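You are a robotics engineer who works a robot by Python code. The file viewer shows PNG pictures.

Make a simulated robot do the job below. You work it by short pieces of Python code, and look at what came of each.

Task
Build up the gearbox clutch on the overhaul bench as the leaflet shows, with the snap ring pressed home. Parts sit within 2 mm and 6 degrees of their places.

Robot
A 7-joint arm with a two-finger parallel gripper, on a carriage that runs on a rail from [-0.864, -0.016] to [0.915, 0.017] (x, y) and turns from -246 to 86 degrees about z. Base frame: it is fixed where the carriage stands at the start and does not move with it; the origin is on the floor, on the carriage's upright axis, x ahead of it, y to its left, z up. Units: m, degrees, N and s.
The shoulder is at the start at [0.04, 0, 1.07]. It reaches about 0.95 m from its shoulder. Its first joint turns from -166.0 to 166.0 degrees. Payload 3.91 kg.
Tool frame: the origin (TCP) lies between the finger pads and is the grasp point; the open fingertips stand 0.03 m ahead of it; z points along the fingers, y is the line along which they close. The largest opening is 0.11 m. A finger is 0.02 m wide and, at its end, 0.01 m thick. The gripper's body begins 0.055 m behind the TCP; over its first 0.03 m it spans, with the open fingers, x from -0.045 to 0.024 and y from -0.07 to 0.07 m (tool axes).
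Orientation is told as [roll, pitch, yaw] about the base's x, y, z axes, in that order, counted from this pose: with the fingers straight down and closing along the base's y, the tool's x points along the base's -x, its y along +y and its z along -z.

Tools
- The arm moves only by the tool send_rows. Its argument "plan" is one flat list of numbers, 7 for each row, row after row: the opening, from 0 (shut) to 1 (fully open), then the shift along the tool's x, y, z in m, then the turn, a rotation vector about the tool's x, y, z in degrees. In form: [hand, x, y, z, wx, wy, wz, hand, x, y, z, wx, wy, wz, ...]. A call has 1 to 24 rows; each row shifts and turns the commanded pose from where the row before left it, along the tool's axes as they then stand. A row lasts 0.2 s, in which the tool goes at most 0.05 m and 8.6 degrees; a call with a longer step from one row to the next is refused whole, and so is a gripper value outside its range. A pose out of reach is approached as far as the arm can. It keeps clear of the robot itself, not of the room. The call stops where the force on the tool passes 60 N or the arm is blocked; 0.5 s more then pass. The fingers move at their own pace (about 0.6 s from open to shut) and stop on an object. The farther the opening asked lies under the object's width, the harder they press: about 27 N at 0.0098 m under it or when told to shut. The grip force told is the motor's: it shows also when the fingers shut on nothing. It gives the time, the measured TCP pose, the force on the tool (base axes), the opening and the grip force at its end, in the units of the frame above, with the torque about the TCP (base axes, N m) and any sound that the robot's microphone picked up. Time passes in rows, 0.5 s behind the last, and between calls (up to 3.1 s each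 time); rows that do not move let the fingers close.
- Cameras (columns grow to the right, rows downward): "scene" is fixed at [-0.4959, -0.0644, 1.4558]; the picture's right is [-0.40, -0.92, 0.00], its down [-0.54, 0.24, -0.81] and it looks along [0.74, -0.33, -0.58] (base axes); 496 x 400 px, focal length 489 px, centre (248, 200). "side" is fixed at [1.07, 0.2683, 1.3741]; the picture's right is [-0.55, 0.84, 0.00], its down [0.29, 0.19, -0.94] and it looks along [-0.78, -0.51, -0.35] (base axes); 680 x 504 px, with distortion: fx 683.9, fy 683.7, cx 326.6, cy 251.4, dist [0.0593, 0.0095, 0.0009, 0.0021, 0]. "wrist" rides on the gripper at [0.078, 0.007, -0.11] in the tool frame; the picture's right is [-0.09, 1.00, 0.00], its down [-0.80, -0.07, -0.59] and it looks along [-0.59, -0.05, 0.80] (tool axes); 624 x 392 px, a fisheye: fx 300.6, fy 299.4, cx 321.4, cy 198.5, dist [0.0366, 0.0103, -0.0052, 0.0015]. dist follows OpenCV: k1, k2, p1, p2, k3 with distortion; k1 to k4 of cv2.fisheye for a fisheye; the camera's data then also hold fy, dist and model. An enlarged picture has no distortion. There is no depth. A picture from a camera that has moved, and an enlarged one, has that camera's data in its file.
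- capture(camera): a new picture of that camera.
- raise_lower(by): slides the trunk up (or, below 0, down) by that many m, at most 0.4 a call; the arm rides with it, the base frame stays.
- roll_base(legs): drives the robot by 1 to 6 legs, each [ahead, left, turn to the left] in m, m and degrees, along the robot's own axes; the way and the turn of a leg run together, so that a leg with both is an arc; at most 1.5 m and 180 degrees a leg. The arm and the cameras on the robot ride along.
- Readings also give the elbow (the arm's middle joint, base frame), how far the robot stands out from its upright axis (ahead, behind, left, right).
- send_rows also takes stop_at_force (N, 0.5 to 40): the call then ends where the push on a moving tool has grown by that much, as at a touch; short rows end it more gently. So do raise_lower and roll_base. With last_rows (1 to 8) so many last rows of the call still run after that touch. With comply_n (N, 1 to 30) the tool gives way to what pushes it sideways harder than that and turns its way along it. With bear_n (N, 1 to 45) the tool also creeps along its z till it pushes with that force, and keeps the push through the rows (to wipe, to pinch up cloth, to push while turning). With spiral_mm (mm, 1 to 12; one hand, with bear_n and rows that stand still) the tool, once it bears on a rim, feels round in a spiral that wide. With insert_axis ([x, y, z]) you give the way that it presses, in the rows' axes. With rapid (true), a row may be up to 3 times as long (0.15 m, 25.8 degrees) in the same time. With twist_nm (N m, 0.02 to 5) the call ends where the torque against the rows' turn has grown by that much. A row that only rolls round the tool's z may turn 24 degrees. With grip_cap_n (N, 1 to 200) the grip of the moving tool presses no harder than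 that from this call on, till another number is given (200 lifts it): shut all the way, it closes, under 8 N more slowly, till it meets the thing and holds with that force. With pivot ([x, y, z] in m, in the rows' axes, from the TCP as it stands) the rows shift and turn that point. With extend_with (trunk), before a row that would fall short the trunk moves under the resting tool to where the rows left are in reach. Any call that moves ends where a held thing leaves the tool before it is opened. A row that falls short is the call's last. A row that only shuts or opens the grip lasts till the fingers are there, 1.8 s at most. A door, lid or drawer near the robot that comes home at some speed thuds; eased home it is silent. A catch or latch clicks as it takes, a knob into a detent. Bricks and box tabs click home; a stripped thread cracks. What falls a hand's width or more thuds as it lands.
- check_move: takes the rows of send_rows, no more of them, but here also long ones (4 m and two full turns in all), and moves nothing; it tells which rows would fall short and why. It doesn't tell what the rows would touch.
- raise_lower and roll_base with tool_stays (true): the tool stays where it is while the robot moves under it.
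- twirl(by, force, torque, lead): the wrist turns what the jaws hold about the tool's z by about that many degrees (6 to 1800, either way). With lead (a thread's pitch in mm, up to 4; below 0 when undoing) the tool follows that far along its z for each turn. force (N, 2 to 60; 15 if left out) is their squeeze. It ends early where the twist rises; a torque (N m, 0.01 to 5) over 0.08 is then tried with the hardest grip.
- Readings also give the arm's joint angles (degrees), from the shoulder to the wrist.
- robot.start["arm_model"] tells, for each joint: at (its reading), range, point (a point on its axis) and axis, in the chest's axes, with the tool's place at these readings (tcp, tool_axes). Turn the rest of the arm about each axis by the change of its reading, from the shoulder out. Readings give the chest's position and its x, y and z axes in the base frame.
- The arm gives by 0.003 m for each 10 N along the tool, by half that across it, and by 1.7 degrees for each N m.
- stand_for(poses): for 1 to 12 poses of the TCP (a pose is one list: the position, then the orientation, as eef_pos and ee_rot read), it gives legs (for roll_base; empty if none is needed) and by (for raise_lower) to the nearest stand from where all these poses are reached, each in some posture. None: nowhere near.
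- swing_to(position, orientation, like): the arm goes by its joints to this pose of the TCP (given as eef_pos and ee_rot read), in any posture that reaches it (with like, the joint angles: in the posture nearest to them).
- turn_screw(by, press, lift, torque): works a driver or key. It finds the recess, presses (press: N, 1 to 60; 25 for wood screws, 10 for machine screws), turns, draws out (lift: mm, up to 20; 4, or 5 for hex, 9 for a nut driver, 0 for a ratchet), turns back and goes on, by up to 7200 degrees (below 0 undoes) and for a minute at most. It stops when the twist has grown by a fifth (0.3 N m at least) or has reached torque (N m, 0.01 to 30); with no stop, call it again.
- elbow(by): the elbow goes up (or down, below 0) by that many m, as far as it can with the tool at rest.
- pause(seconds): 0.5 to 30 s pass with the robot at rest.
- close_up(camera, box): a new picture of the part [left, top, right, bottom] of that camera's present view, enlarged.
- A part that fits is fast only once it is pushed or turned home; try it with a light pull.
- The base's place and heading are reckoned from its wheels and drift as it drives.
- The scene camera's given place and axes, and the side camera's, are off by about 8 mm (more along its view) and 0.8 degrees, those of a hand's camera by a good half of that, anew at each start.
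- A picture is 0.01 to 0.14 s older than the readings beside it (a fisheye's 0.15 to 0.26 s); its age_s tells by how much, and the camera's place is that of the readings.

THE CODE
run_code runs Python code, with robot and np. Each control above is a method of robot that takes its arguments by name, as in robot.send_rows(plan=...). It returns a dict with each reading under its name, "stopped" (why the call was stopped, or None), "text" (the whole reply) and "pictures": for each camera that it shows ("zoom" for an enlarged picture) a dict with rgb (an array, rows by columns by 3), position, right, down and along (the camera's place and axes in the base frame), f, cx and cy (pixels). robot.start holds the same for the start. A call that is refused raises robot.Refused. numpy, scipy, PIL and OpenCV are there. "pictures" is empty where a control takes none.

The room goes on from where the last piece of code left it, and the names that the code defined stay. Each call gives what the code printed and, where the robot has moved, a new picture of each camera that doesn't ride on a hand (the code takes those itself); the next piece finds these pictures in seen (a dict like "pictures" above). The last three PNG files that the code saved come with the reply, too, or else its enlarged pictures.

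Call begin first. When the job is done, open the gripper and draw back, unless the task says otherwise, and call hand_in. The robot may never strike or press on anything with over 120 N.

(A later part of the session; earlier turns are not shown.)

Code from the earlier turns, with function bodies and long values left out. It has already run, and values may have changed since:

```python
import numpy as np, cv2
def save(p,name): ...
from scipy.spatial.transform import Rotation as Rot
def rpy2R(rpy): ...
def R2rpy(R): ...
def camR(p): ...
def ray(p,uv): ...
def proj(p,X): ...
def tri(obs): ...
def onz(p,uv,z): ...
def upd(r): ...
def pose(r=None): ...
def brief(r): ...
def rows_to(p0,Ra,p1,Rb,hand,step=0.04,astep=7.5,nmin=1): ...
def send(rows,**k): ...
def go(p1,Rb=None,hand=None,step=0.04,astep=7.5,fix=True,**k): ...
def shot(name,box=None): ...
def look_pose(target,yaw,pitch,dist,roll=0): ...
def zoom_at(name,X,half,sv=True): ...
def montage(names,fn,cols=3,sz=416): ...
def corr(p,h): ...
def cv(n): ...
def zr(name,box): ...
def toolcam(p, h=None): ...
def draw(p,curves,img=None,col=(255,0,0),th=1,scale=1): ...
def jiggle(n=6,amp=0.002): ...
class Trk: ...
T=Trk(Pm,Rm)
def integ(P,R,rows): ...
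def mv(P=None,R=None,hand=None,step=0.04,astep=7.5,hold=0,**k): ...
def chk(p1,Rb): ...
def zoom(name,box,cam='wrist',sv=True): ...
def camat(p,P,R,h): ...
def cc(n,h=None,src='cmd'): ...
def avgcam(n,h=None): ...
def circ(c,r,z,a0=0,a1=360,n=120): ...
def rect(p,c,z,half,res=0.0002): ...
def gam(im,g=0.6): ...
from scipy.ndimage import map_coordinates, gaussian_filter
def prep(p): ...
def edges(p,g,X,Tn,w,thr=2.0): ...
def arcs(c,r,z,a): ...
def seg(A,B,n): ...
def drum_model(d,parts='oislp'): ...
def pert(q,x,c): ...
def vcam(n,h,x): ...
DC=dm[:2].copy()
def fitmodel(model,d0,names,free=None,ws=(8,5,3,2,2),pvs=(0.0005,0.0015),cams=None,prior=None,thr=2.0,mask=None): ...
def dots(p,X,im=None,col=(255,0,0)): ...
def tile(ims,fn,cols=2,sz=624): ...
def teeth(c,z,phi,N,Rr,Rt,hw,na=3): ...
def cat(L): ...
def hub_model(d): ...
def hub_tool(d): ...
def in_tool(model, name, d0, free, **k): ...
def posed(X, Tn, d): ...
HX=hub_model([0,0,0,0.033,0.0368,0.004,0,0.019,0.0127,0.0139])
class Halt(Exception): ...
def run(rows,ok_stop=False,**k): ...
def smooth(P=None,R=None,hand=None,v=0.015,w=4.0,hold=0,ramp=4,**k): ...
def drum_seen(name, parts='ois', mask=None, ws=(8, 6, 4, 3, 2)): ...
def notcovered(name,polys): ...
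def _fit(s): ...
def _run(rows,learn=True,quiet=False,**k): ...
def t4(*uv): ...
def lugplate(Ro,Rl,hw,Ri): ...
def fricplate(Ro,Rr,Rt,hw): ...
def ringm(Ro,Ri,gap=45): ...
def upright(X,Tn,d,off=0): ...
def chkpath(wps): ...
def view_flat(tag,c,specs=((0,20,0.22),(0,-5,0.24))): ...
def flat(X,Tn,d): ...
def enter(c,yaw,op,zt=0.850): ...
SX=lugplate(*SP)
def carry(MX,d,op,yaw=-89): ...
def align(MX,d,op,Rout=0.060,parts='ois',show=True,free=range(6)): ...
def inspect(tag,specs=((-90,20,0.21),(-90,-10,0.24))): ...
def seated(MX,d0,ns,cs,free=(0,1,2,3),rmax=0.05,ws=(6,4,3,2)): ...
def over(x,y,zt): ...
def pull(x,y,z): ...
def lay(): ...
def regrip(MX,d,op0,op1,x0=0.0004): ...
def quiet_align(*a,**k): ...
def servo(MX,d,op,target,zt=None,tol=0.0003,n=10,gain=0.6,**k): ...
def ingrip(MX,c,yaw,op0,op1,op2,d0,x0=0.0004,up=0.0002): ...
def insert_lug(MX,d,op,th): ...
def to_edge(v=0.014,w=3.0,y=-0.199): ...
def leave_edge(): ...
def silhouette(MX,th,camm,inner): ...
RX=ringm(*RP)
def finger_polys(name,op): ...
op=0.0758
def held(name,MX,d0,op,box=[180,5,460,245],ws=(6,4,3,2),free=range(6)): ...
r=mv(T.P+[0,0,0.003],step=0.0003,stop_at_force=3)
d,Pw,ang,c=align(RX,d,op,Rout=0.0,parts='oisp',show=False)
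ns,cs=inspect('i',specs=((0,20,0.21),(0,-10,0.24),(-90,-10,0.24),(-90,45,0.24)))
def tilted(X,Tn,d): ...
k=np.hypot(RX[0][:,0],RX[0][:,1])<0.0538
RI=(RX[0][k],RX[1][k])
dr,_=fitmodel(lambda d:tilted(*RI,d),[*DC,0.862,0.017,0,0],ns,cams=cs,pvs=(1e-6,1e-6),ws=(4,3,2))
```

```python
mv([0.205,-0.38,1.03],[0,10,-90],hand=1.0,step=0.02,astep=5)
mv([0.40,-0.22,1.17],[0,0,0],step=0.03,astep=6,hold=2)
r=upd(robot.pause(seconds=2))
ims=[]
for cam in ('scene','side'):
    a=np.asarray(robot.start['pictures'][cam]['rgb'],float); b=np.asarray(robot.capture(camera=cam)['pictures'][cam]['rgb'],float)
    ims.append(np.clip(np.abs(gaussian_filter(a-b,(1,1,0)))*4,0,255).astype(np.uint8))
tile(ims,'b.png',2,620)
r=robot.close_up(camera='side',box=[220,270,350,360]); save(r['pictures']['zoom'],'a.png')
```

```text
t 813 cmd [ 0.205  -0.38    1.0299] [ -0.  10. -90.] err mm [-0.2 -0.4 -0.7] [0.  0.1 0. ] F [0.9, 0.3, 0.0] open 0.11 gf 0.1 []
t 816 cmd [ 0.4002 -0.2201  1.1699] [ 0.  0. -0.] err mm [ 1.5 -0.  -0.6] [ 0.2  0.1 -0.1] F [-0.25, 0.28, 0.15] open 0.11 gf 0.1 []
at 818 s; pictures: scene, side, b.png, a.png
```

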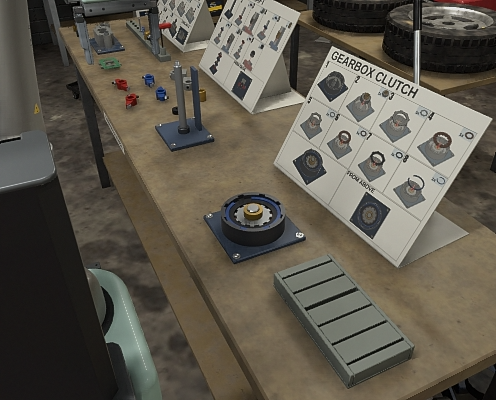

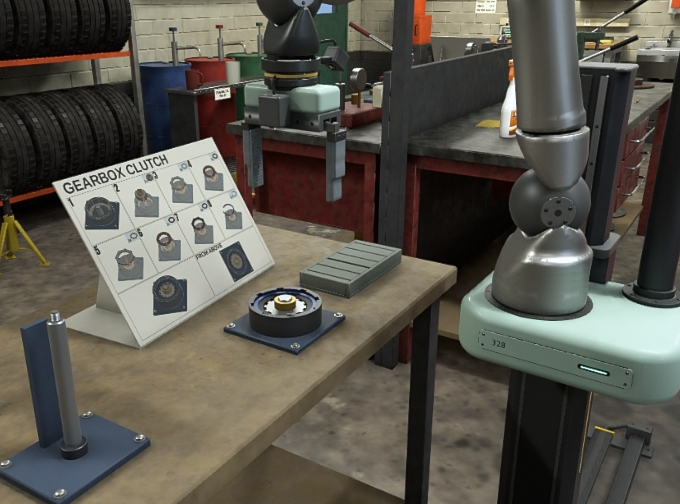

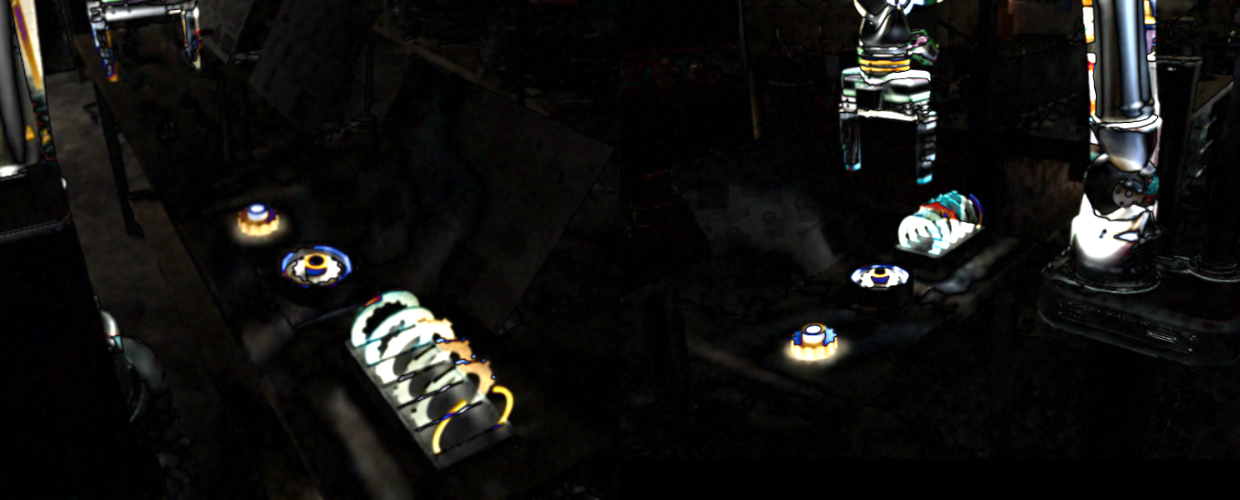

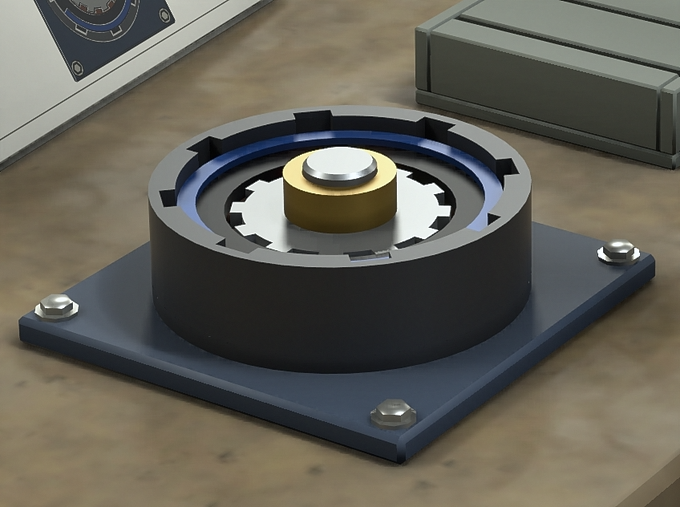

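Request:
hand_in()

```text
Handed in.
```

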